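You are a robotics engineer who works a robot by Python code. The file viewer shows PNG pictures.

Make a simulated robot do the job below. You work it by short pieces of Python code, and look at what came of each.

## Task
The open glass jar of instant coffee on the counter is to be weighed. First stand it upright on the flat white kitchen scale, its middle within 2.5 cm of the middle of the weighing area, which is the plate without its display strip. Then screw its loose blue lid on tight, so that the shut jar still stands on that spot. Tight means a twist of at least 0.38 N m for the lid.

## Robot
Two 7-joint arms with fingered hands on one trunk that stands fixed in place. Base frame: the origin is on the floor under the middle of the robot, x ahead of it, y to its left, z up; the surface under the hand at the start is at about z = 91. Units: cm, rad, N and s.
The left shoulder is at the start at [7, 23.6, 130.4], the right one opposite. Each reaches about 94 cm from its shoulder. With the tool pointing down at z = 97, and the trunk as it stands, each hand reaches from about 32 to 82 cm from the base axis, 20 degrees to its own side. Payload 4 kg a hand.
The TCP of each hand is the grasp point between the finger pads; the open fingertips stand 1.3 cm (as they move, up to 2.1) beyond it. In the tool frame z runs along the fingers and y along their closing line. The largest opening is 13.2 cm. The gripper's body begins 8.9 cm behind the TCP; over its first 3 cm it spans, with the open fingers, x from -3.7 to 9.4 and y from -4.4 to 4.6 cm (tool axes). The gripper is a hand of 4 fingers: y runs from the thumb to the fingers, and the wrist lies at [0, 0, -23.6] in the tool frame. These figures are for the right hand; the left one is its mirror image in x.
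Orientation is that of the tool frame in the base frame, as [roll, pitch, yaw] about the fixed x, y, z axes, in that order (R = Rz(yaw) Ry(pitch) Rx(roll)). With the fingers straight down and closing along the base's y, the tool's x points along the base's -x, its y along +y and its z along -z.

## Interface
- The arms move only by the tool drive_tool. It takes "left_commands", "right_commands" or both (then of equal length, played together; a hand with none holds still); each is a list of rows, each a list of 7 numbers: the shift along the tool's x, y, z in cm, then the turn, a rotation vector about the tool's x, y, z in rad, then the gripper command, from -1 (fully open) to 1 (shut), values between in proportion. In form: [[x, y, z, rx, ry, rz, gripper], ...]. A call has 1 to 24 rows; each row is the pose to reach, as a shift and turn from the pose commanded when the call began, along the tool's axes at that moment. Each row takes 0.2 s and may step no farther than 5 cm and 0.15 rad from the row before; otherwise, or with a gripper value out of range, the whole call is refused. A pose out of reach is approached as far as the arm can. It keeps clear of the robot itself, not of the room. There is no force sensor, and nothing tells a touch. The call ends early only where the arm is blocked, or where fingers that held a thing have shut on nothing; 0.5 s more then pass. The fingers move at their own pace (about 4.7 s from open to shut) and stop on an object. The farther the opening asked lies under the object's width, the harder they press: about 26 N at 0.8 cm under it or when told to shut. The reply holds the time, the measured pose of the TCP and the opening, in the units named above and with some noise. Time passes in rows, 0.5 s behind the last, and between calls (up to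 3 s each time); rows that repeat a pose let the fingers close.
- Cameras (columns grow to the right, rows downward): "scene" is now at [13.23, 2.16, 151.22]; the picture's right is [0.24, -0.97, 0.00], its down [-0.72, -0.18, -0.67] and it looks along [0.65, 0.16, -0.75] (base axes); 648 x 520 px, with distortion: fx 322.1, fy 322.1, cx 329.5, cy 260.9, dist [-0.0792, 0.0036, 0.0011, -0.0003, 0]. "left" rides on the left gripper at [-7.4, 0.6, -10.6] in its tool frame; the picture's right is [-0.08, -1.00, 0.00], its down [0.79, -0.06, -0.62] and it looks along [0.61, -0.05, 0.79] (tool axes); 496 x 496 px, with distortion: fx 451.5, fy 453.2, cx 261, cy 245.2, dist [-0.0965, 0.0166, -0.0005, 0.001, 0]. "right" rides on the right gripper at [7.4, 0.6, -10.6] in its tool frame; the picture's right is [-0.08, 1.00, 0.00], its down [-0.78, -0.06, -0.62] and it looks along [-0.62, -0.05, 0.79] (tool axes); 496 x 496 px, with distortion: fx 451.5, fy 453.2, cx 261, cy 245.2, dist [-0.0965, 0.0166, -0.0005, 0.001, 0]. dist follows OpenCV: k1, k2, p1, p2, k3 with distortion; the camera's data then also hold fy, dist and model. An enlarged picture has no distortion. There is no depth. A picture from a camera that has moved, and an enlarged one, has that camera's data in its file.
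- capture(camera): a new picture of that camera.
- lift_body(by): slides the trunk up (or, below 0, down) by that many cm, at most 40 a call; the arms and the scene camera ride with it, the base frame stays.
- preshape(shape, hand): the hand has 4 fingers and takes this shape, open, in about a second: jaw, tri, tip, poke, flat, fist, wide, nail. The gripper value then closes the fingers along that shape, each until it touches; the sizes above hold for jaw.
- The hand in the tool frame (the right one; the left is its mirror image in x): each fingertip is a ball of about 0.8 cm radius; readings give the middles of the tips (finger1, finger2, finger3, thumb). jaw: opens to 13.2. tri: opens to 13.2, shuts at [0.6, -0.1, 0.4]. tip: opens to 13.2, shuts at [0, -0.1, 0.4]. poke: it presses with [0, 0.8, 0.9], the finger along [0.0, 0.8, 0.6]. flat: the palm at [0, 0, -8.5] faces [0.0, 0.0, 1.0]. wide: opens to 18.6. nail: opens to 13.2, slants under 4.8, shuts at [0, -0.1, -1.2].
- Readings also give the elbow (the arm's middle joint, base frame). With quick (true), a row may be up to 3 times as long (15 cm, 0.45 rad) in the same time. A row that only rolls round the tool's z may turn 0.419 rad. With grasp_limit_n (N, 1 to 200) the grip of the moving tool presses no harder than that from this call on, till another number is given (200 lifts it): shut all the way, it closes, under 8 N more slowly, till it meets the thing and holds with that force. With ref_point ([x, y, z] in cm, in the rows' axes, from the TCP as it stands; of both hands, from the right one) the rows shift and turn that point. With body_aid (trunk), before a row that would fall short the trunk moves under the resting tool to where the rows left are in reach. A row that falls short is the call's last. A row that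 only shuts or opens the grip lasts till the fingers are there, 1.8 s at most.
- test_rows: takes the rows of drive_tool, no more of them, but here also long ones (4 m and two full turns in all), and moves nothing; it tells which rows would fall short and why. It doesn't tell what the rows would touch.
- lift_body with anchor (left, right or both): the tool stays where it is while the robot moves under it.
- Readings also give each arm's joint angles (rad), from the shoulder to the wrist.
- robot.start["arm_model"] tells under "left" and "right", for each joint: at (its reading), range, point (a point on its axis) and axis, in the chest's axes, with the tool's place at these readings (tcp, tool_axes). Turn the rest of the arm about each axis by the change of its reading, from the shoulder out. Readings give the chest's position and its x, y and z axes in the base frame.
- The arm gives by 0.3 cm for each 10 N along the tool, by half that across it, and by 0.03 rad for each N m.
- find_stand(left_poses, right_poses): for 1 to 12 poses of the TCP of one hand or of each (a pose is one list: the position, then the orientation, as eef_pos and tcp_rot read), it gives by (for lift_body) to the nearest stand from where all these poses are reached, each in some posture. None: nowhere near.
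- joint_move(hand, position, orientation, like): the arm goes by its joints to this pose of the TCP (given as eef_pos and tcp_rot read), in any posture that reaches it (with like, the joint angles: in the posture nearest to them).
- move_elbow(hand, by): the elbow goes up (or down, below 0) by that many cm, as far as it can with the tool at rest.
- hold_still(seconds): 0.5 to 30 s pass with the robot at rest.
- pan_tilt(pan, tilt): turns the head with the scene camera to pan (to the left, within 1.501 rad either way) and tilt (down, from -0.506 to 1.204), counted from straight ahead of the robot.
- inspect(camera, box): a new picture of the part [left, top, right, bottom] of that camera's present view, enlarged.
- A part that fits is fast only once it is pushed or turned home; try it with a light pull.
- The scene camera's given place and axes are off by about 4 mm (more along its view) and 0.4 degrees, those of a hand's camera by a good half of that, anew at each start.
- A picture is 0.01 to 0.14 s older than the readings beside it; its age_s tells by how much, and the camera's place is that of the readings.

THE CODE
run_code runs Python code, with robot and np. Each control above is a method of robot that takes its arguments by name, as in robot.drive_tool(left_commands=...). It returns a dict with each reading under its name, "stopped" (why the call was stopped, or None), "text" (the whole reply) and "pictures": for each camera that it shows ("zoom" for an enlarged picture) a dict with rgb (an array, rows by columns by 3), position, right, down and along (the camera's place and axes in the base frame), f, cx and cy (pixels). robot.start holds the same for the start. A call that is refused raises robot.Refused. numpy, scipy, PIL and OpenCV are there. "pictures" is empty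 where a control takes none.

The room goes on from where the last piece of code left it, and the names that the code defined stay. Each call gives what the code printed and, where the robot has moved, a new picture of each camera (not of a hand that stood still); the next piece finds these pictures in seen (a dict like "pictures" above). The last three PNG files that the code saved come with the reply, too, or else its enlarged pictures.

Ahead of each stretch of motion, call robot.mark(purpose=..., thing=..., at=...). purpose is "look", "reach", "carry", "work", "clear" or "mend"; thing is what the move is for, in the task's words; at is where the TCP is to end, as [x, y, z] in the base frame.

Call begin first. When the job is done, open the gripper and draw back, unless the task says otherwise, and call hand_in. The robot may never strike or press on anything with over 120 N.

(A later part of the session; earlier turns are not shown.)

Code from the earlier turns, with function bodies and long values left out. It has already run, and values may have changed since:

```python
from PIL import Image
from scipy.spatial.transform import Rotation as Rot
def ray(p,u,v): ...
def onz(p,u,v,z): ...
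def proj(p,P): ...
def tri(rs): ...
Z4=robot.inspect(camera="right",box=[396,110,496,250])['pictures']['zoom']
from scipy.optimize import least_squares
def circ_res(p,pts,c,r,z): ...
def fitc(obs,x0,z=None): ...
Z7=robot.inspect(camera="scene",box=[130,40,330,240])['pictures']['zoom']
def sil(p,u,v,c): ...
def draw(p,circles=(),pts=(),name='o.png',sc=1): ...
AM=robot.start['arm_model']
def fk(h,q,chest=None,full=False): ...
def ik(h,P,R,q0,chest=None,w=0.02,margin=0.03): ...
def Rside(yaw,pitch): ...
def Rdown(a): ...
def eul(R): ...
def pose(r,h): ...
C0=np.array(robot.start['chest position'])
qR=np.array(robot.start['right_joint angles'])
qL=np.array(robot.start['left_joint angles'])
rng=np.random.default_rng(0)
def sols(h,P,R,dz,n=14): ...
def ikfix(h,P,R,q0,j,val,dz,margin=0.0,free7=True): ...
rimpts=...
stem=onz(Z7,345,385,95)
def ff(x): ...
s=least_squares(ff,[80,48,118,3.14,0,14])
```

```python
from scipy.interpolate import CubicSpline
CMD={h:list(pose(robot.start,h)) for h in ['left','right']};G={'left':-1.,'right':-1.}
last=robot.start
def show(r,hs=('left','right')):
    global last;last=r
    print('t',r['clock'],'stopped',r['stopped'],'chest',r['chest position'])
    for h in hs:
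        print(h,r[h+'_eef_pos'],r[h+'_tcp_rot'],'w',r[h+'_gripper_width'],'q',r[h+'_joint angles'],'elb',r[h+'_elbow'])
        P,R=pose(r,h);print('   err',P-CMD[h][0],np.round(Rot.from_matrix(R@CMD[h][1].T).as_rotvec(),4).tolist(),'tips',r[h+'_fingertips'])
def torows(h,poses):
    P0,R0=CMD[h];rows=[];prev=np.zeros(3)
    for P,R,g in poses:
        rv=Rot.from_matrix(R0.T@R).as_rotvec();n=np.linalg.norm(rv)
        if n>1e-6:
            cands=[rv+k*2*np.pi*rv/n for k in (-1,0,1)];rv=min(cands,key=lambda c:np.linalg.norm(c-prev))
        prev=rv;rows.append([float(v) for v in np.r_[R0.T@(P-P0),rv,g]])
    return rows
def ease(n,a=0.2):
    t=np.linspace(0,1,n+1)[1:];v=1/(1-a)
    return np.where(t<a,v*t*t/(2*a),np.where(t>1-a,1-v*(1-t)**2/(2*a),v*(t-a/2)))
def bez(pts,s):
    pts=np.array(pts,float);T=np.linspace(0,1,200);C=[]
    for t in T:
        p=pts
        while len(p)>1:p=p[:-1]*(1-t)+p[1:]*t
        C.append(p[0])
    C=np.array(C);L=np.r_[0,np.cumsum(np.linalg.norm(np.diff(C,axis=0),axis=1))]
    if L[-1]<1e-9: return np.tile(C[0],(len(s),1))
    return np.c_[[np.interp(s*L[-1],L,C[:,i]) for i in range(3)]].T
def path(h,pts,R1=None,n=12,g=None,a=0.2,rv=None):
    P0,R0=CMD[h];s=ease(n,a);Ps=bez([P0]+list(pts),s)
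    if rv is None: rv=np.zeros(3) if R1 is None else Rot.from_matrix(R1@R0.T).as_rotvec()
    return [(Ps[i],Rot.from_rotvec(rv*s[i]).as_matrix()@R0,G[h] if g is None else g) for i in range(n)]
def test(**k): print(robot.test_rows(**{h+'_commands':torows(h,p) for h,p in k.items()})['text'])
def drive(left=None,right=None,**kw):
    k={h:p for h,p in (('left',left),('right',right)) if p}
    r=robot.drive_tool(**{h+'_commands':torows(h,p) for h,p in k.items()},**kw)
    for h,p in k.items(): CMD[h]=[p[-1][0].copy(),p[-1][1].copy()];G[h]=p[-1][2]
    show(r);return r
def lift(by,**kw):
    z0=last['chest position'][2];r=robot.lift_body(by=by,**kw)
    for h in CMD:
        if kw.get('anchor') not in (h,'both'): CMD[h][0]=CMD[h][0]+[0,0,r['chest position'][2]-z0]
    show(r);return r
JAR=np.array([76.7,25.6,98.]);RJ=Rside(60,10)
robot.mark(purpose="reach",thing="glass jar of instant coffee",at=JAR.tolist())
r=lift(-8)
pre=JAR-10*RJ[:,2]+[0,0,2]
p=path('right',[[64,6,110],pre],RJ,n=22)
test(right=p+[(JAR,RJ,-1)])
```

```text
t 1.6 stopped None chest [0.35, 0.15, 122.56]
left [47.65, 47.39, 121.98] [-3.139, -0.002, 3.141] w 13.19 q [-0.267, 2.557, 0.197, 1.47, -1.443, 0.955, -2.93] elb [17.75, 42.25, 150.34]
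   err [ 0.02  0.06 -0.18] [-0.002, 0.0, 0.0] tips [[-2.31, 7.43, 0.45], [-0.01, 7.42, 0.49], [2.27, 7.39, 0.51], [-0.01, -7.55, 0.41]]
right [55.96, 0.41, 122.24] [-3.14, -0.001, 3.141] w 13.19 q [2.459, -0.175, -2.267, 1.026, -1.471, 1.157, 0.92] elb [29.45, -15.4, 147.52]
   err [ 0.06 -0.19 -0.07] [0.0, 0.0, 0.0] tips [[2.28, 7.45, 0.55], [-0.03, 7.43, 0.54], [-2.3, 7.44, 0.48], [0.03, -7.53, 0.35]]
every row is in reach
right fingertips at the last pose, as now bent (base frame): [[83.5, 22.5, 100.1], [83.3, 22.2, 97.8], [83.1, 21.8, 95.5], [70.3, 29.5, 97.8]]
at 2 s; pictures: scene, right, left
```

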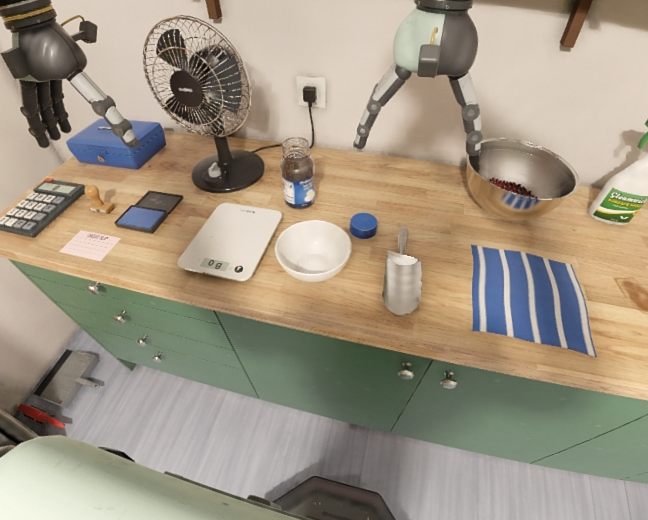

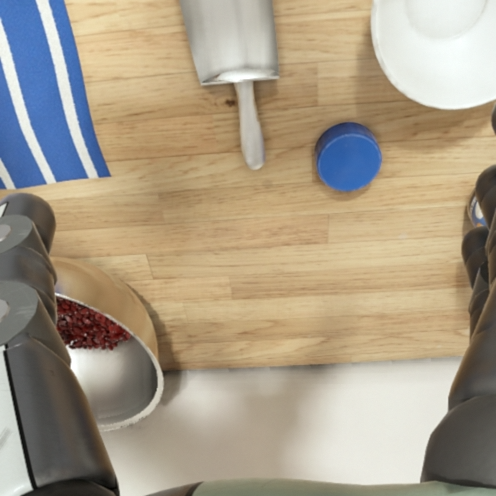

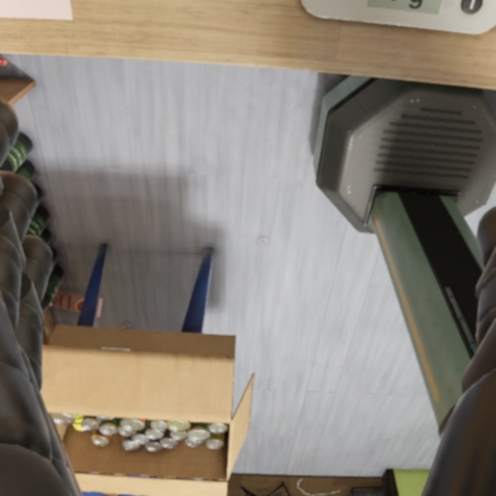

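```python
S1=seen['scene'];R1p=seen['right']
Y1=robot.inspect(camera="scene",box=[250,130,350,215])['pictures']['zoom']
Y2=robot.inspect(camera="scene",box=[170,190,295,290])['pictures']['zoom']
Y3=robot.inspect(camera="right",box=[300,110,396,206])['pictures']['zoom']
CMD['right'][0]=np.array([55.93,0.5,122.2]);CMD['left'][0]=np.array([47.64,47.36,122.0])
p=path('right',[[64,6,110],pre],RJ,n=22)
r=drive(right=p)
```

```text
t 7.1 stopped None chest [0.35, 0.22, 122.31]
left [47.64, 47.38, 121.93] [-3.139, -0.002, 3.141] w 13.19 q [-0.265, 2.559, 0.194, 1.468, -1.445, 0.956, -2.934] elb [17.69, 42.18, 149.82]
   err [ 0.    0.02 -0.07] [-0.002, 0.0, 0.0] tips [[-2.31, 7.43, 0.45], [-0.01, 7.42, 0.49], [2.27, 7.39, 0.51], [-0.01, -7.55, 0.41]]
right [71.86, 16.98, 101.68] [3.134, -1.399, 1.056] w 13.19 q [1.018, 0.286, -1.124, 1.351, -0.318, -0.04, 2.562] elb [36.62, -30.55, 105.34]
   err [ 0.08 -0.09 -0.06] [0.0017, -0.0025, 0.0013] tips [[2.28, 7.45, 0.55], [-0.03, 7.43, 0.54], [-2.3, 7.44, 0.48], [0.03, -7.53, 0.35]]
at 7 s; pictures: scene, right, 028_zoom.png, 029_zoom.png, 030_zoom.png
```

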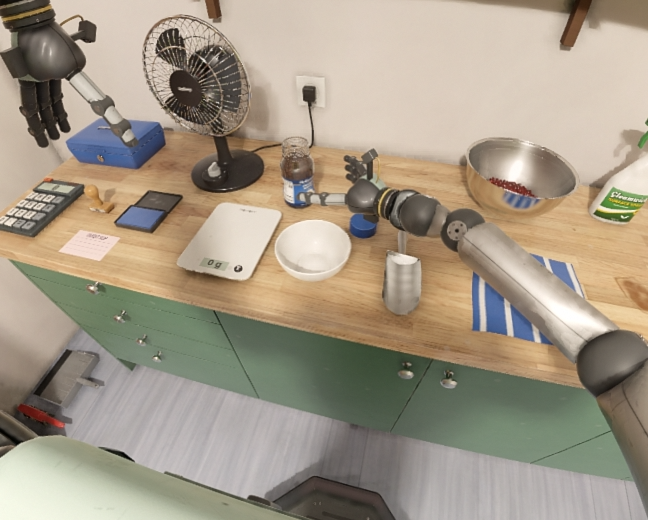

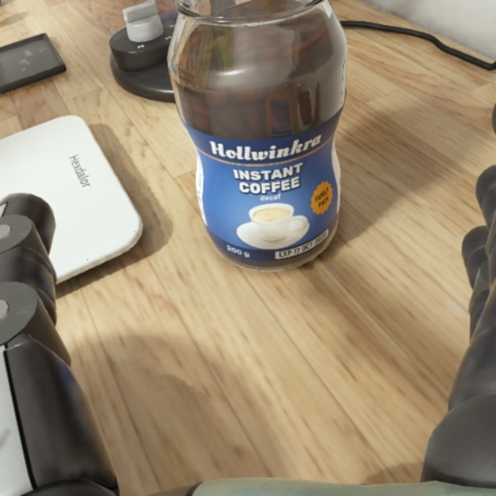

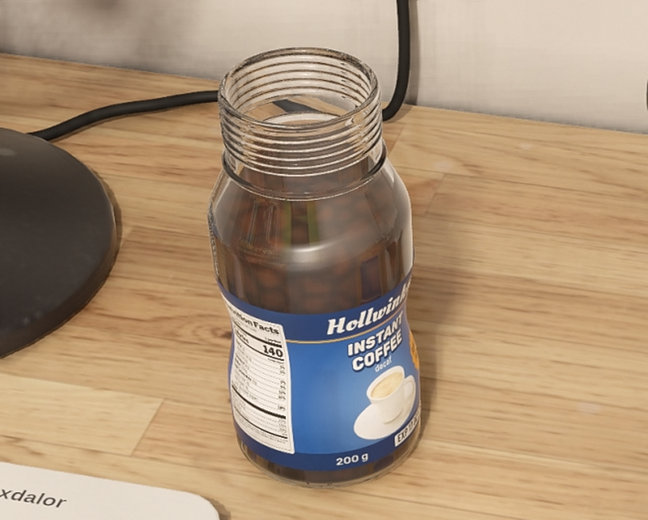

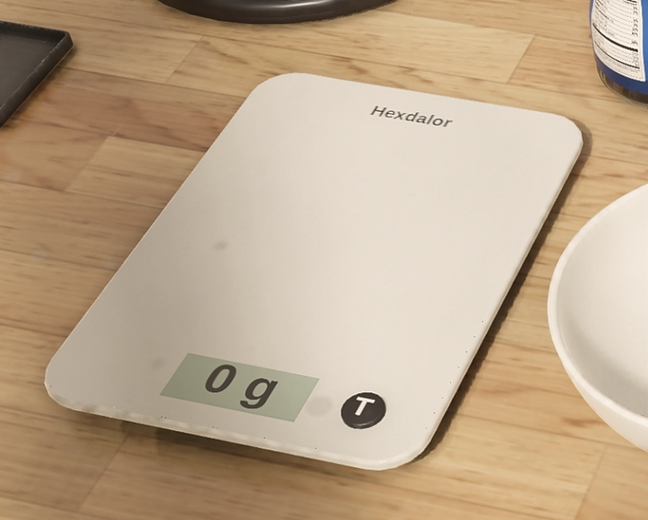

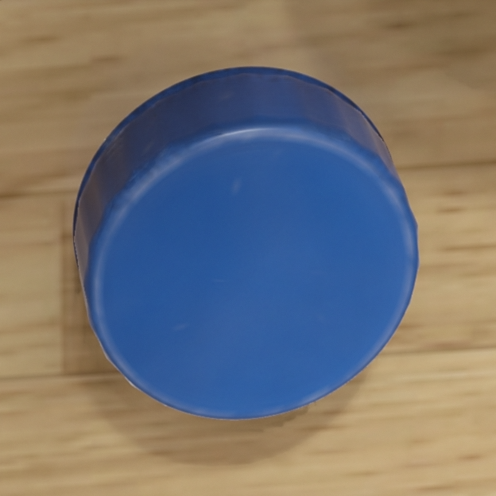

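```python
R2=seen['right'];S2=seen['scene']
print('200g',tri([ray(Y1,352,459),ray(R2,238,251)]),tri([ray(Z4,324,130),ray(R2,238,251)]))
print('decaf',tri([ray(Y1,383,367),ray(R2,269.5,197.5)]),tri([ray(Z4,332,236),ray(R2,269.5,197.5)]))
print('Hexdalor',tri([ray(Y2,411,117),ray(R2,80,171)]))
def midray(p,a,b):
    o,d1=ray(p,*a);_,d2=ray(p,*b);h1=d1[:2]/np.linalg.norm(d1[:2]);h2=d2[:2]/np.linalg.norm(d2[:2]);m=h1+h2;m/=np.linalg.norm(m)
    return (np.r_[o[:2],0],np.r_[m,0]),np.arccos(h1@m)
m1,a1=midray(R2,(167,62),(346,68));m2,a2=midray(Y1,(208,218),(412,218))
c,_=tri([m1,m2]);print(c,np.sin(a1)*np.linalg.norm(c-m1[0]),np.sin(a2)*np.linalg.norm(c-m2[0]))
for z in [91,91.4,91.8]:print(z,fitc([(R2,[(216,250),(240,267),(272,271),(305,264),(328,245)])],[75,25,3,91],z),fitc([(Y1,[(243,455),(275,479),(330,487),(385,474),(413,448)])],[75,25,3,91],z))
print('ring',fitc([(R2,[(178,8),(205,21),(250,26),(300,14),(322,2)]),(Y1,[(222,165),(250,193),(305,202),(360,186),(386,158)])],[76,25,3,104.5]))
c=c[:2]
cs=[(*c,92.3,4.0),(*c,94.5,4.0),(*c,97.3,3.55),(*c,101.8,4.05),(*c,104.6,3.15),(*c,107.5,3.0)]
draw(R2,cs,name='a.png',sc=2);draw(Y1,cs,name='b.png',sc=2)
Y4=robot.inspect(camera="scene",box=[270,130,490,300])['pictures']['zoom'];Image.fromarray(Y4['rgb']).save('c.png')
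```

```text
200g (array([73.4 , 23.38, 93.  ]), [np.float64(0.05745438448498271), np.float64(0.05745438448498926)]) (array([73.36, 23.65, 92.5 ]), [np.float64(0.25177393641604107), np.float64(0.2517739364160472)])
decaf (array([74.93, 22.29, 96.74]), [np.float64(0.05912190374374889), np.float64(0.05912190374374601)]) (array([75.17, 22.88, 96.14]), [np.float64(0.1101196331021029), np.float64(0.11011963310208288)])
Hexdalor (array([68.05, 36.07, 92.72]), [np.float64(0.00714853372104587), np.float64(0.007148533721019343)])
[76.59 25.46  0.  ] 3.8379919650334715 3.9944174269741413
91 (array([76.95, 26.05,  3.92]), np.float64(0.03637725013502413)) (array([77.47, 25.78,  4.02]), np.float64(0.04428470604211743))
91.4 (array([76.76, 25.7 ,  3.84]), np.float64(0.035637865966185345)) (array([76.98, 25.6 ,  3.99]), np.float64(0.043945944029291084))
91.8 (array([76.57, 25.35,  3.76]), np.float64(0.03489849185813476)) (array([76.48, 25.42,  3.96]), np.float64(0.04360718172075195))
ring (array([ 76.84,  25.65,   3.08, 104.37]), np.float64(0.24091047896567153))
at 7 s; pictures: a.png, b.png, c.png
```

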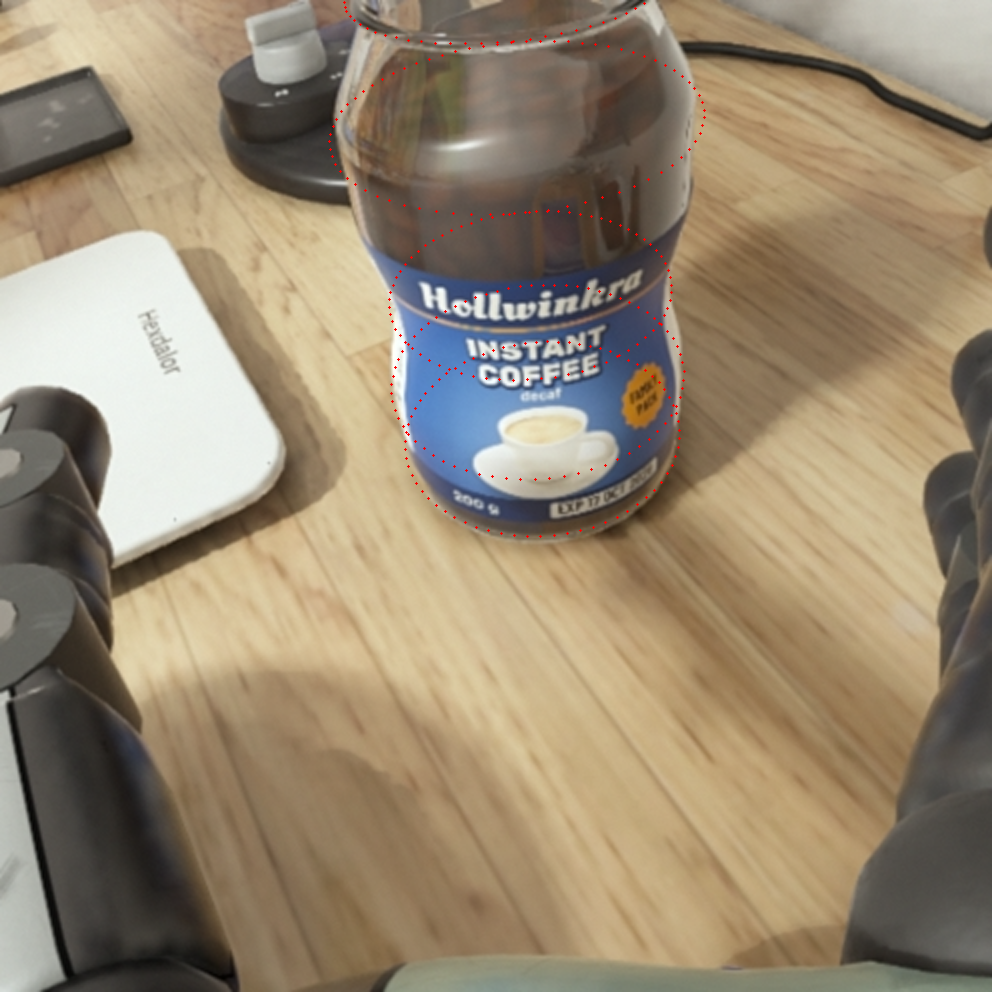

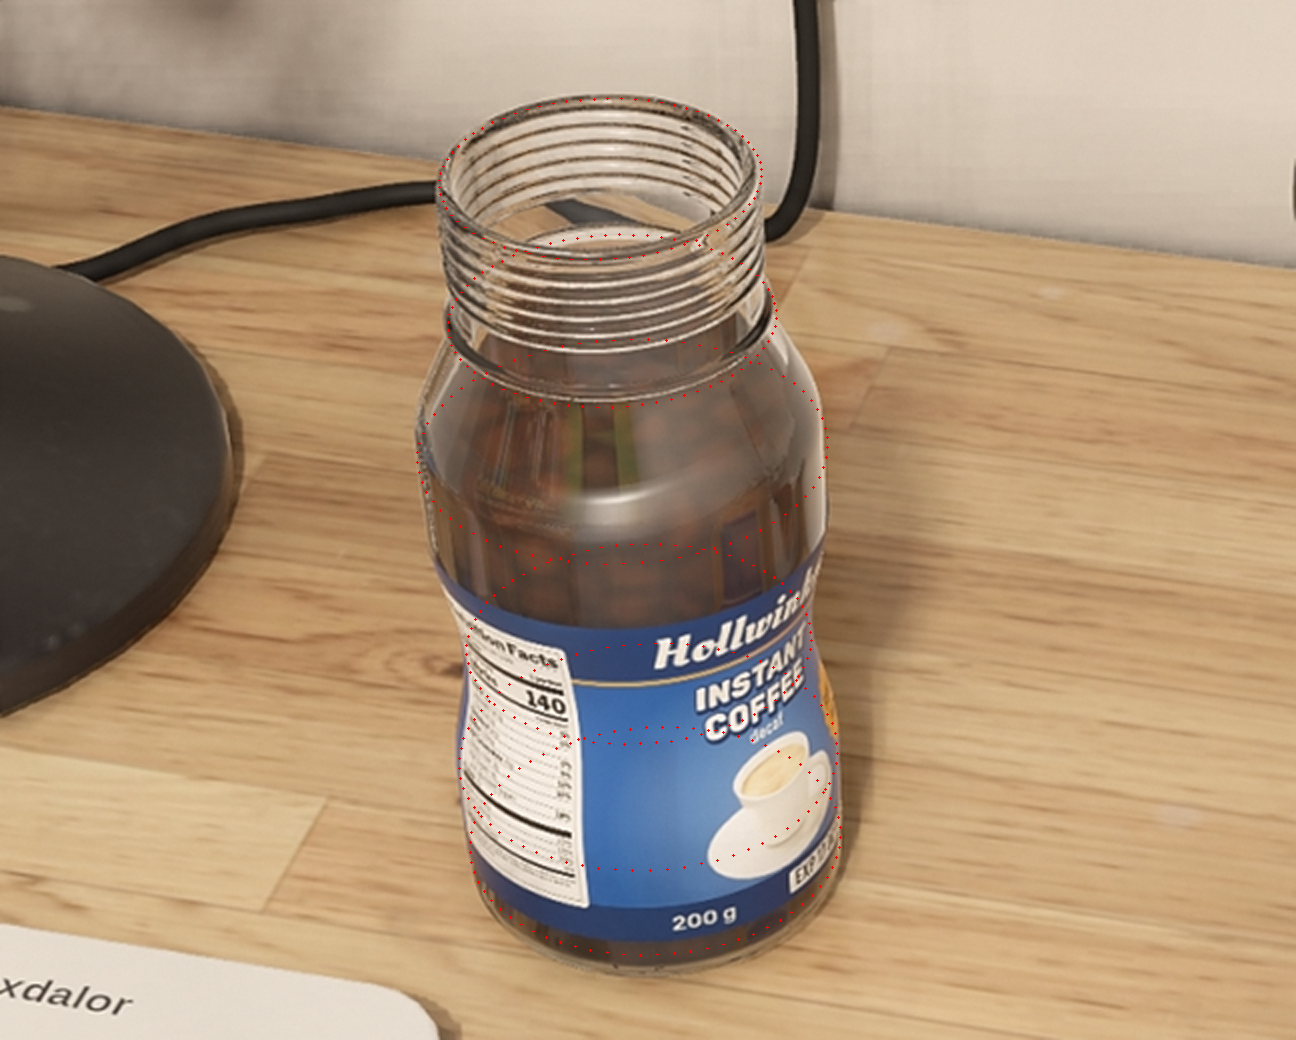

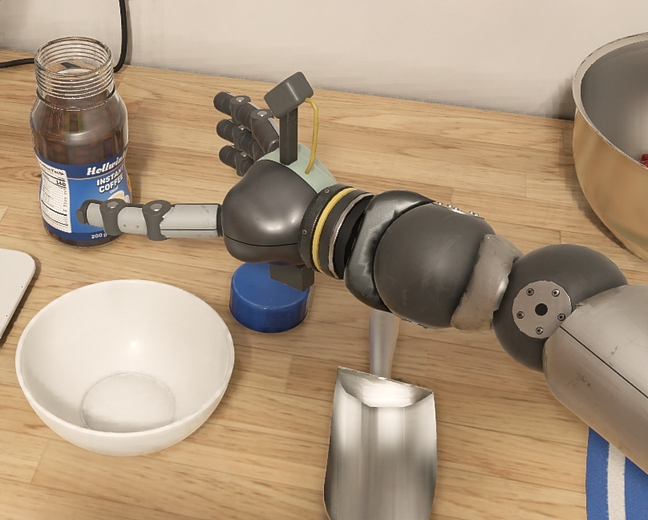

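```python
Y5=robot.inspect(camera="scene",box=[325,160,425,245])['pictures']['zoom']
Y6=robot.inspect(camera="scene",box=[0,0,150,120])['pictures']['zoom']
P,R=pose(last,'right');draw(Y5,pts=[P+R@np.array([x,0,z]) for x in (-4,-5,-6,-7,-8) for z in (-11,-13,-15)],name='a.png')
P,R=pose(last,'left');draw(Y6,pts=[P+R@np.array([-x,0,z]) for x in (-4,-5,-6,-7,-8) for z in (-11,-13,-15)],name='b.png')
```

```text
at 7 s; pictures: a.png, b.png
```

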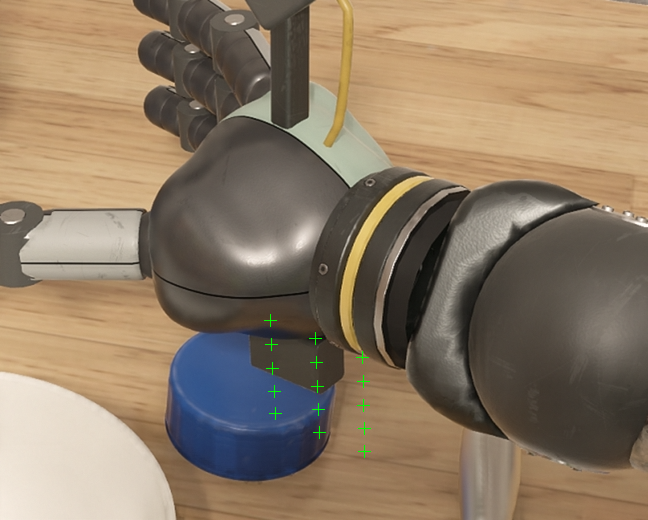

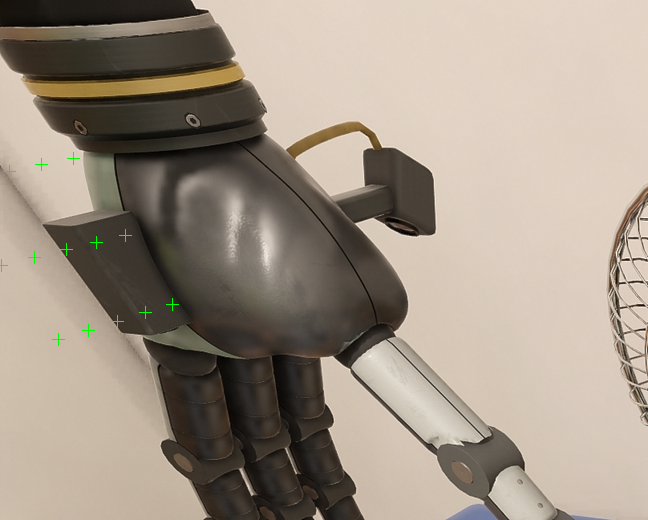

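```python
def gw(w): return 1-2*w/13.2
JAR=np.array([76.75,25.5,97.7])
robot.mark(purpose="reach",thing="glass jar of instant coffee",at=JAR.tolist())
p=path('right',[JAR-2*RJ[:,2]+[0,0,2.6],JAR],RJ,n=9,g=gw(10.6),a=0.3)
r=drive(right=p)
Y=robot.inspect(camera="scene",box=[250,120,410,260])['pictures']['zoom']
```

```text
t 9.1 stopped None chest [0.4, 0.24, 122.5]
left [47.64, 47.38, 121.93] [-3.139, -0.002, 3.141] w 13.19 q [-0.264, 2.555, 0.197, 1.473, -1.443, 0.953, -2.929] elb [17.71, 42.39, 149.88]
   err [ 0.    0.02 -0.07] [-0.002, 0.0, 0.0] tips [[-2.31, 7.43, 0.45], [-0.01, 7.42, 0.49], [2.27, 7.39, 0.51], [-0.01, -7.55, 0.41]]
right [76.7, 25.59, 97.65] [3.134, -1.399, 1.056] w 10.48 q [1.101, -0.07, -1.178, 0.764, -0.251, 0.168, 2.463] elb [38.26, -18.01, 107.83]
   err [-0.05  0.09 -0.05] [0.0017, -0.0025, 0.0013] tips [[2.33, 6.05, 0.71], [0.01, 5.99, 0.61], [-2.32, 6.04, 0.61], [-0.02, -6.23, 0.37]]
at 9 s; pictures: scene, right, 037_zoom.png
```

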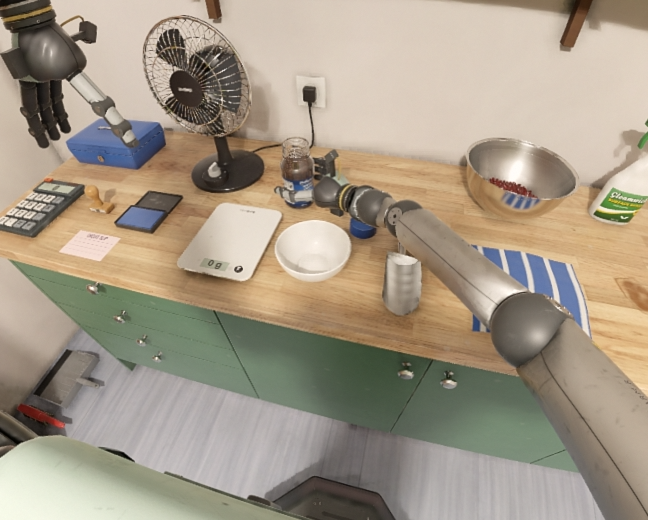

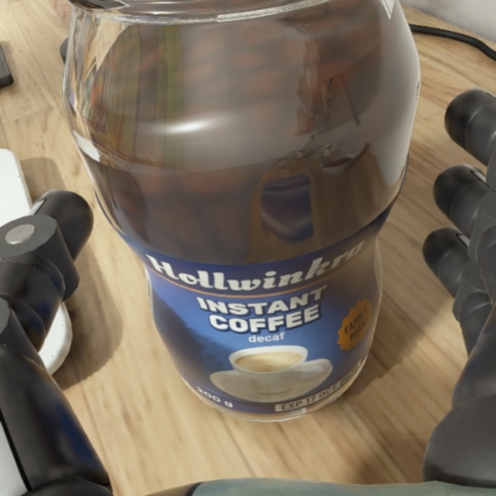

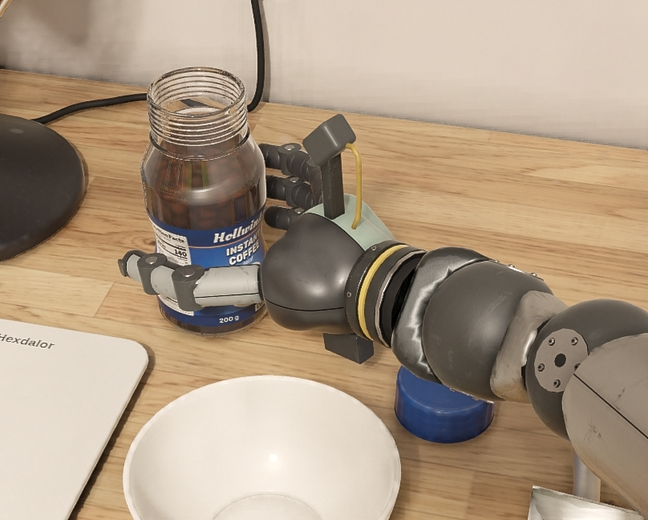

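```python
R3=seen['right']
print('decaf',tri([ray(R3,267,338),ray(R2,269.5,197.5)]),'200g',tri([ray(R3,214,396),ray(R2,238,251)]))
print('ring',fitc([(R2,[(178,8),(205,21),(250,26),(300,14),(322,2)]),(R3,[(110,16),(170,24),(240,19),(300,8)])],[76,25,3,104.5]))
print('bot',fitc([(R2,[(216,250),(240,267),(272,271),(305,264),(328,245)]),(R3,[(187,385),(225,414),(270,422),(320,411),(355,380)])],[76,25,3,91.5]))
c=(76.65,25.5);draw(R3,[(*c,91.7,3.8),(*c,94.5,3.9),(*c,97.3,3.45),(*c,101.5,3.9),(*c,104.4,3.1)],name='a.png')
```

```text
decaf (array([75.21, 22.74, 96.34]), [np.float64(0.03395686215575429), np.float64(0.03395686215575437)]) 200g (array([73.57, 23.82, 92.55]), [np.float64(0.005430842425928604), np.float64(0.005430842425925599)])
ring (array([ 77.35,  26.87,   3.15, 103.81]), np.float64(0.1742768523584357))
bot (array([76.87, 25.88,  3.91, 91.24]), np.float64(0.03249413641024779))
at 9 s; pictures: a.png
```

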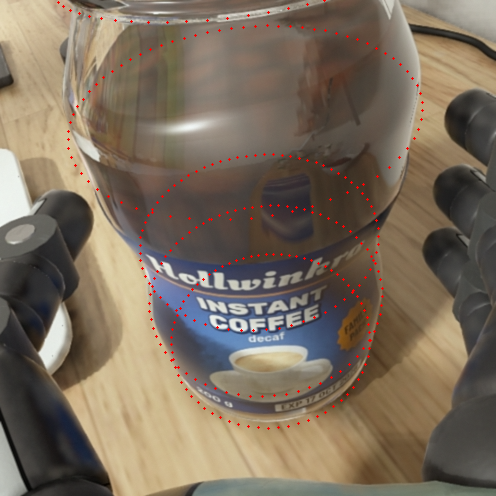

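```python
JAR=np.array([76.93,25.8,97.55])
robot.mark(purpose="reach",thing="glass jar of instant coffee",at=JAR.tolist())
r=drive(right=[(JAR,RJ,gw(9.5)),(JAR,RJ,1.0)])
Y=robot.inspect(camera="scene",box=[250,120,370,225])['pictures']['zoom']
```

```text
t 12.3 stopped None chest [0.42, 0.25, 122.5]
left [47.67, 47.45, 121.93] [-3.139, -0.002, 3.141] w 13.19 q [-0.264, 2.557, 0.197, 1.473, -1.443, 0.953, -2.929] elb [17.71, 42.39, 149.88]
   err [ 0.03  0.09 -0.07] [-0.002, 0.0, 0.0] tips [[-2.31, 7.43, 0.45], [-0.01, 7.42, 0.49], [2.27, 7.39, 0.51], [-0.01, -7.55, 0.41]]
right [76.82, 25.71, 97.62] [3.132, -1.395, 1.061] w 6.39 q [1.105, -0.084, -1.18, 0.742, -0.251, 0.176, 2.459] elb [38.44, -17.64, 108.1]
   err [-0.11 -0.09  0.07] [-0.0019, -0.0008, 0.0044] tips [[2.29, 4.05, 0.53], [0.03, 3.71, 0.45], [-2.3, 4.18, 0.54], [-0.05, -4.25, 0.27]]
at 12 s; pictures: scene, right, 040_zoom.png
```

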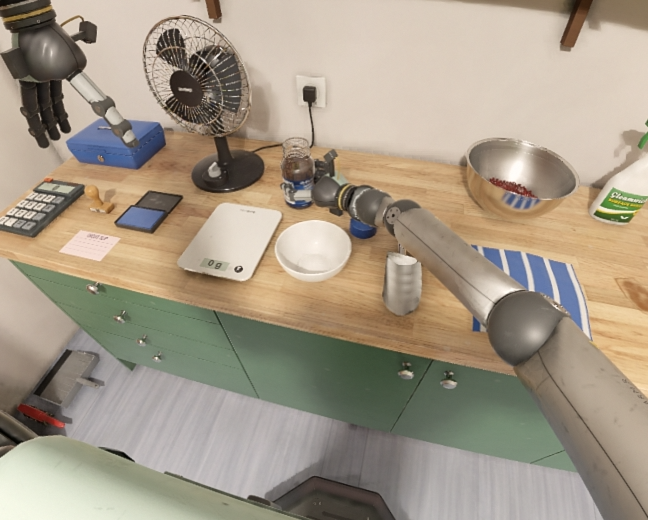

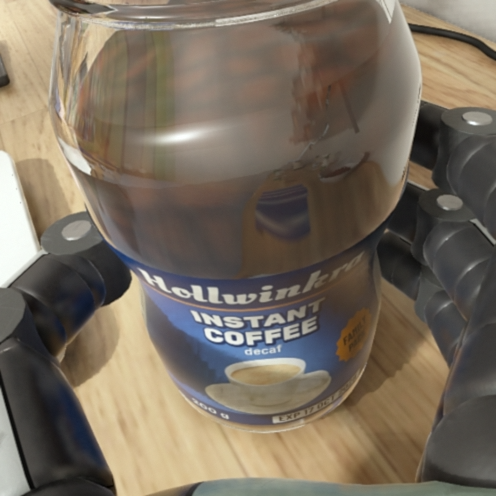

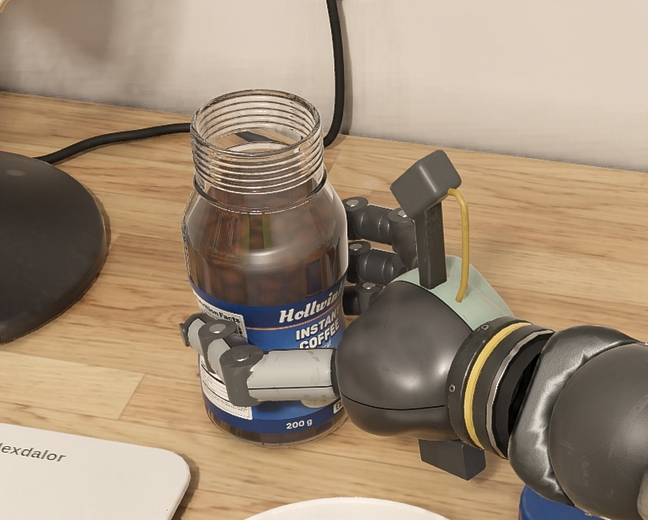

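```python
R4=seen['right'];Yg=Y
print('rim before',fitc([(Y1,[(218,88),(245,58),(300,48),(355,58),(380,83),(358,116),(300,128),(243,118)])],[76,25,3],107.2))
print('rim after',fitc([(Yg,[(191,122),(212,98),(256,90),(300,98),(322,119),(304,146),(256,155),(211,146)])],[76,25,3],107.2))
cs=np.array([onz(Y2,u,v,92.7) for u,v in [(268,69),(593,118),(402,474),(30,398)]]);print(cs,cs.mean(0))
print('display',[onz(Y2,u,v,92.7) for u,v in [(187,353),(319,378),(295,421),(161,394)]])
SPOT=np.array([61.4,35.7]);RS=Rside(37,10)
off=np.array([0,-0.3,0.0])
T=np.r_[SPOT,97.55+1.6]-RS@off
robot.mark(purpose="carry",thing="glass jar of instant coffee",at=T.tolist())
r=lift(6)
CMD['right'][0][2]=103.55;CMD['left'][0][2]=127.95
p=path('right',[[72,31,106],[T[0],T[1],107],T+[0,0,1.2]],RS,n=16,a=0.3)
test(right=p+[(T,RS,1)])
```

```text
rim before (array([77.2 , 25.7 ,  3.05]), np.float64(0.10814026352811368))
rim after (array([77.04, 25.55,  3.04]), np.float64(0.15012056161966703))
[[69.85 44.54 92.7 ]
 [70.13 27.49 92.7 ]
 [47.58 27.62 92.7 ]
 [47.61 44.08 92.7 ]] [58.8  35.93 92.7 ]
display [array([51.43, 39.04, 92.7 ]), array([51.46, 33.02, 92.7 ]), array([49.08, 32.95, 92.7 ]), array([49.1 , 38.96, 92.7 ])]
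t 13.6 stopped None chest [0.5, 0.33, 128.43]
left [47.66, 47.45, 127.92] [-3.137, -0.005, 3.14] w 13.19 q [-0.262, 2.555, 0.197, 1.475, -1.443, 0.953, -2.929] elb [17.59, 42.1, 155.78]
   err [ 0.02  0.09 -0.01] [-0.004, 0.003, -0.001] tips [[-2.31, 7.43, 0.45], [-0.01, 7.42, 0.49], [2.27, 7.39, 0.51], [-0.01, -7.55, 0.41]]
right [76.97, 25.75, 103.49] [3.136, -1.396, 1.053] w 6.39 q [1.112, -0.079, -1.204, 0.745, -0.234, 0.18, 2.484] elb [38.17, -17.8, 114.16]
   err [ 0.04 -0.05  0.01] [-0.0007, -0.0007, 0.0003] tips [[2.29, 4.05, 0.53], [0.03, 3.71, 0.45], [-2.3, 4.18, 0.54], [-0.05, -4.25, 0.27]]
every row is in reach
right fingertips at the last pose, as now bent (base frame): [[64.6, 32.7, 101.4], [64.2, 32.7, 99.1], [64.1, 32.1, 96.8], [59.2, 39.0, 99.1]]
at 14 s; pictures: scene, right, left
```

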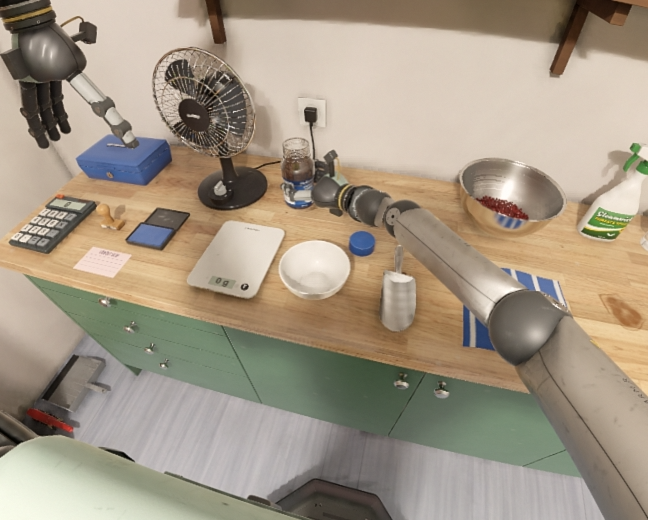

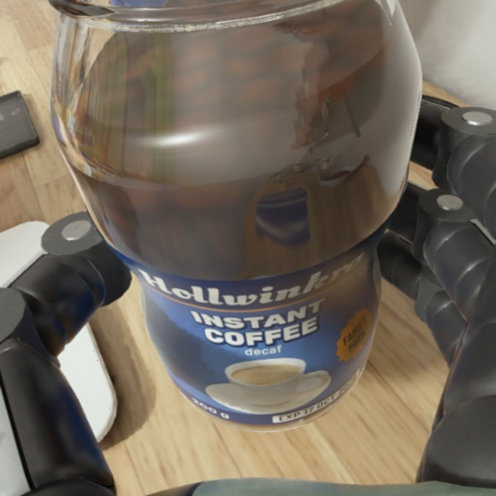

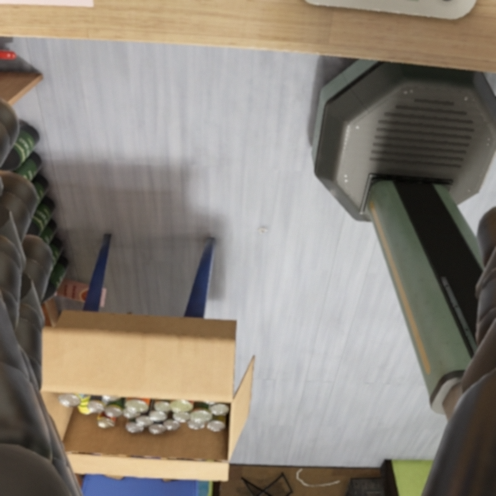

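```python
SPOT=np.array([61.4,35.95]);T=np.r_[SPOT,97.55+1.6]-RS@off
p=path('right',[[70,30,106.5],[T[0],T[1],108],T+[0,0,1.0]],RS,n=16,a=0.3)
a=np.linspace(0,2*np.pi,90);rim=np.c_[55.2+7.7*np.cos(a),15.7+7.7*np.sin(a),98.6+0*a]
cl={}
for nm,o,rad in [('box',[-5,0,-12.3],1.8),('palm',[0,0,-11],4.5),('flange',[0,0,-17],4),('wrist',[0,0,-23.6],4.3)]:
    cl[nm]=min(np.linalg.norm(rim-(P+R@np.array(o)),axis=1).min()-rad for P,R,g in p+[(T,RS,1)])
print(cl)
if min(cl.values())>1.0:
    r=drive(right=p)
    Y=robot.inspect(camera="scene",box=[160,170,330,310])['pictures']['zoom']
```

```text
{'box': np.float64(2.343876037668478), 'palm': np.float64(1.9731289048427438), 'flange': np.float64(1.6610233988937608), 'wrist': np.float64(3.202181720166773)}
t 17.1 stopped None chest [0.46, 0.27, 128.33]
left [47.76, 47.51, 128.07] [-3.139, -0.003, 3.14] w 13.19 q [-0.265, 2.56, 0.197, 1.471, -1.443, 0.956, -2.93] elb [17.48, 42.04, 155.98]
   err [0.12 0.15 0.12] [-0.002, 0.001, -0.001] tips [[-2.31, 7.43, 0.45], [-0.01, 7.42, 0.49], [2.27, 7.39, 0.51], [-0.01, -7.55, 0.41]]
right [61.45, 35.64, 100.09] [3.131, -1.394, 0.657] w 6.39 q [0.815, -0.246, -1.466, 1.15, 0.463, -0.593, 2.297] elb [31.09, -11.65, 105.81]
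   err [-0.13 -0.07 -0.06] [-0.0028, 0.0007, 0.0008] tips [[2.29, 4.05, 0.53], [0.03, 3.71, 0.45], [-2.3, 4.18, 0.54], [-0.05, -4.25, 0.27]]
at 17 s; pictures: scene, right, 046_zoom.png
```

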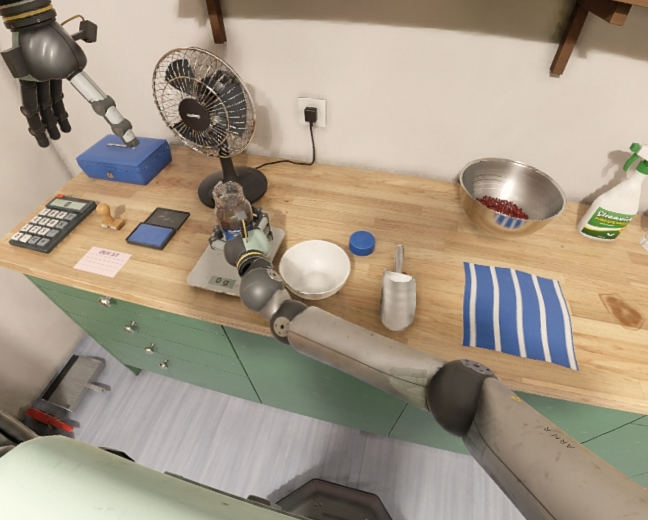

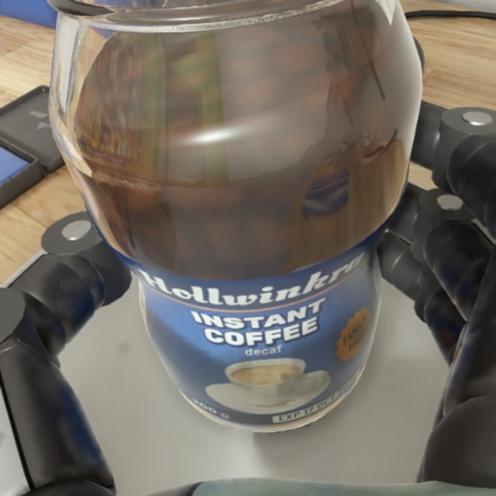

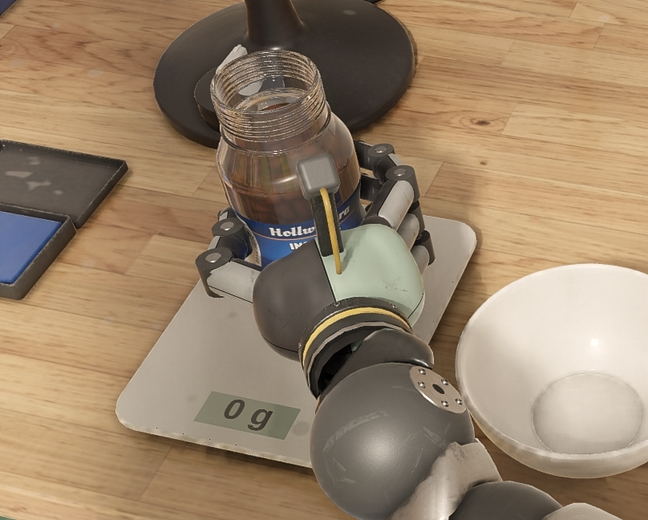

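```python
r=drive(right=path('right',[T],RS,n=4,a=0.3))
Y=robot.inspect(camera="scene",box=[160,170,330,310])['pictures']['zoom']
```

```text
t 18.2 stopped None chest [0.43, 0.32, 128.39]
left [47.47, 47.44, 128.03] [-3.139, -0.003, 3.14] w 13.19 q [-0.265, 2.56, 0.197, 1.471, -1.443, 0.956, -2.93] elb [17.48, 42.04, 155.98]
   err [-0.17  0.08  0.08] [-0.002, 0.001, -0.001] tips [[-2.31, 7.43, 0.45], [-0.01, 7.42, 0.49], [2.27, 7.39, 0.51], [-0.01, -7.55, 0.41]]
right [61.56, 35.53, 99.23] [3.128, -1.396, 0.66] w 6.39 q [0.805, -0.25, -1.47, 1.127, 0.468, -0.569, 2.297] elb [30.99, -11.73, 105.79]
   err [-0.02 -0.18  0.08] [-0.002, -0.0012, 0.0008] tips [[2.29, 4.05, 0.53], [0.03, 3.71, 0.45], [-2.3, 4.18, 0.54], [-0.05, -4.25, 0.27]]
at 18 s; pictures: scene, right, 049_zoom.png
```

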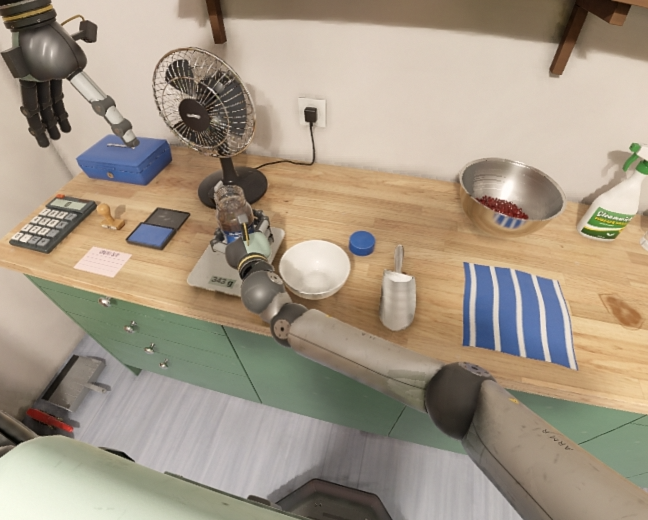

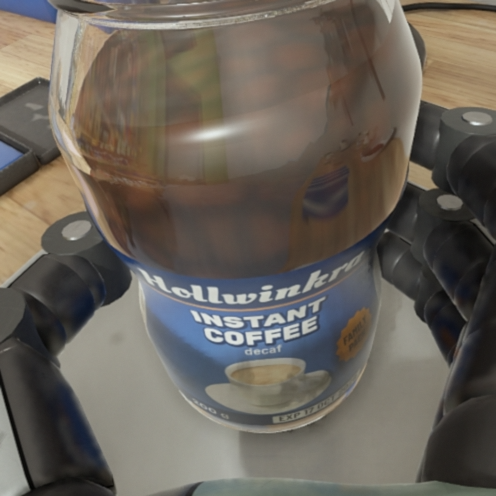

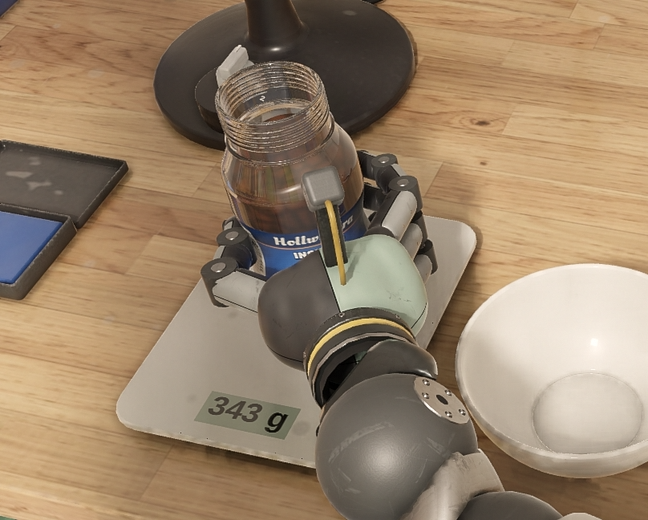

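```python
robot.mark(purpose="clear",thing="glass jar of instant coffee",at=T.tolist())
r=drive(right=[(T,RS,gw(9.2))])
Y=robot.inspect(camera="scene",box=[160,170,330,310])['pictures']['zoom']
Ys=robot.inspect(camera="scene",box=[190,170,290,250])['pictures']['zoom']
LID=np.array([69.3,7.8,93.0])
p=path('left',[[60,20,125],LID+[0,0,10]],Rdown(0),n=20)
test(left=p+[(LID,Rdown(0),-1)])
qL=np.array(last['left_joint angles']);CH=np.array([0.43,0.27,128.38])
for tgt in ([69.3,7.8,104],[60,15,120],[50,30,125]):
    q1,e=ikfix('left',np.array(tgt),Rdown(0),np.array([2.2,.1,-2.5,1,-1.3,1.1,-2]),2,-2.45,-2);print(tgt,q1,e)
    for s in np.linspace(0,1,9):
        P,R,pts=fk('left',qL+(q1-qL)*s,CH,True);print('   ',P,R[:,2],'elb',pts[3],'wr',pts[5])
```

```text
t 19.7 stopped None chest [0.46, 0.33, 128.38]
left [47.52, 47.46, 128.0] [-3.139, -0.003, 3.14] w 13.19 q [-0.265, 2.56, 0.197, 1.47, -1.443, 0.956, -2.93] elb [17.48, 42.04, 155.98]
   err [-0.12  0.1   0.05] [-0.002, 0.001, -0.001] tips [[-2.31, 7.43, 0.45], [-0.01, 7.42, 0.49], [2.27, 7.39, 0.51], [-0.01, -7.55, 0.41]]
right [61.57, 35.57, 99.12] [3.133, -1.395, 0.657] w 8.91 q [0.803, -0.25, -1.47, 1.126, 0.466, -0.569, 2.297] elb [30.99, -11.73, 105.79]
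   err [-0.01 -0.14 -0.03] [-0.002, 0.0001, 0.0028] tips [[2.33, 5.39, 0.52], [0.03, 5.34, 0.57], [-2.28, 5.35, 0.43], [0.01, -5.48, 0.27]]
left hand would fall short: row 7, 8, 9, 10, 11, 12, 13, 14, 15, 16, 17, 18, 19, 20, 21 (row 7: joint 2, 5 at its end (1 is at the shoulder); short by 3.3 cm and 0.017 rad; another posture of the arm reaches the last pose; with body_aid the robot looks for a place from which the rows are in reach)
left fingertips at the last pose, as now bent (base frame): [[71.5, 15.2, 92.7], [69.2, 15.2, 92.7], [66.9, 15.2, 92.7], [69.2, 0.2, 92.8]]
[69.3, 7.8, 104] [ 1.91 -0.12 -2.45  0.74 -1.14  0.89 -2.23] 1.3252889741438876e-11
    [ 47.24  47.21 128.6 ] [ 0.01  0.   -1.  ] elb [ 17.57  42.11 156.07] wr [ 47.11  47.15 152.24]
    [ 41.09  59.33 123.35] [ 0.18 -0.25 -0.95] elb [  9.91  51.38 149.35] wr [ 36.84  65.23 145.84]
    [ 38.21  62.1  110.83] [ 0.28 -0.49 -0.82] elb [  7.05  57.   138.48] wr [ 31.48  73.76 130.25]
    [40.89 55.1  97.8 ] [ 0.27 -0.71 -0.66] elb [ 10.35  58.29 127.29] wr [ 34.53  71.77 113.3 ]
    [46.58 41.67 89.58] [ 0.12 -0.84 -0.53] elb [ 18.65  55.24 119.58] wr [ 43.76  61.57 102.03]
    [51.79 27.16 87.04] [-0.11 -0.85 -0.52] elb [ 28.89  48.49 117.64] wr [54.46 47.25 99.22]
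    [56.02 16.25 88.34] [-0.3  -0.69 -0.66] elb [ 37.45  39.1  121.5 ] wr [ 63.09  32.63 103.85]
    [61.57 10.53 93.1 ] [-0.28 -0.38 -0.88] elb [ 41.55  28.32 129.16] wr [ 68.32  19.59 113.87]
    [ 69.3    7.84 104.  ] [-0.  0. -1.] elb [ 40.1   17.36 137.55] wr [ 69.31   7.84 127.64]
[60, 15, 120] [ 2.43  0.17 -2.45  1.37 -1.09  0.95 -2.09] 5.653094050304551e-14
    [ 47.24  47.21 128.6 ] [ 0.01  0.   -1.  ] elb [ 17.57  42.11 156.07] wr [ 47.11  47.15 152.24]
    [ 40.64  57.2  125.27] [ 0.18 -0.24 -0.95] elb [  8.48  50.6  150.48] wr [ 36.28  62.9  147.79]
    [ 38.82  58.21 115.99] [ 0.3  -0.5  -0.81] elb [  4.8   56.22 140.59] wr [ 31.79  70.11 135.17]
    [ 42.99  50.69 107.65] [ 0.28 -0.73 -0.62] elb [  7.97  58.38 130.73] wr [ 36.38  67.99 122.34]
    [ 49.24  37.81 104.52] [ 0.12 -0.87 -0.48] elb [ 16.41  57.   125.09] wr [ 46.46  58.32 115.95]
    [ 53.33  24.31 105.87] [-0.11 -0.86 -0.49] elb [ 26.42  52.46 125.97] wr [ 56.    44.72 117.5 ]
    [ 54.8   14.74 108.65] [-0.27 -0.7  -0.66] elb [ 33.83  45.43 132.91] wr [ 61.22  31.28 124.28]
    [ 56.5   11.73 112.21] [-0.24 -0.39 -0.89] elb [ 35.73  36.78 143.21] wr [ 62.1   21.04 133.21]
    [ 60.    15.04 120.  ] [-0.  0. -1.] elb [ 31.38  27.34 153.13] wr [ 60.01  15.04 143.64]
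[50, 30, 125] [ 2.69  0.58 -2.45  1.69 -1.41  0.84 -2.38] 6.29752646535248e-14
    [ 47.24  47.21 128.6 ] [ 0.01  0.   -1.  ] elb [ 17.57  42.11 156.07] wr [ 47.11  47.15 152.24]
    [ 39.27  56.72 127.01] [ 0.16 -0.19 -0.97] elb [  7.61  49.43 151.89] wr [ 35.43  61.11 149.92]
    [ 35.73  58.22 119.49] [ 0.27 -0.42 -0.87] elb [  2.49  54.8  143.38] wr [ 29.43  68.18 139.98]
    [ 38.11  52.57 112.26] [ 0.26 -0.64 -0.72] elb [  3.7   57.8  134.39] wr [ 31.86  67.77 129.25]
    [ 43.13  42.69 109.35] [ 0.14 -0.78 -0.61] elb [ 10.11  58.33 128.83] wr [ 39.87  61.19 123.71]
    [ 46.97  32.59 110.51] [-0.05 -0.79 -0.62] elb [ 18.49  56.52 129.06] wr [ 48.12  51.16 125.1 ]
    [ 48.68  25.99 113.48] [-0.17 -0.63 -0.75] elb [ 25.01  52.72 135.08] wr [ 52.8   40.98 131.3 ]
    [ 49.61  25.12 117.67] [-0.15 -0.35 -0.92] elb [ 26.65  47.39 144.72] wr [ 53.2   33.45 139.51]
    [ 50.    30.04 125.  ] [-0.  0. -1.] elb [ 22.2  41.  154.6] wr [ 50.01  30.04 148.64]
at 20 s; pictures: scene, right, 052_zoom.png, 053_zoom.png
```

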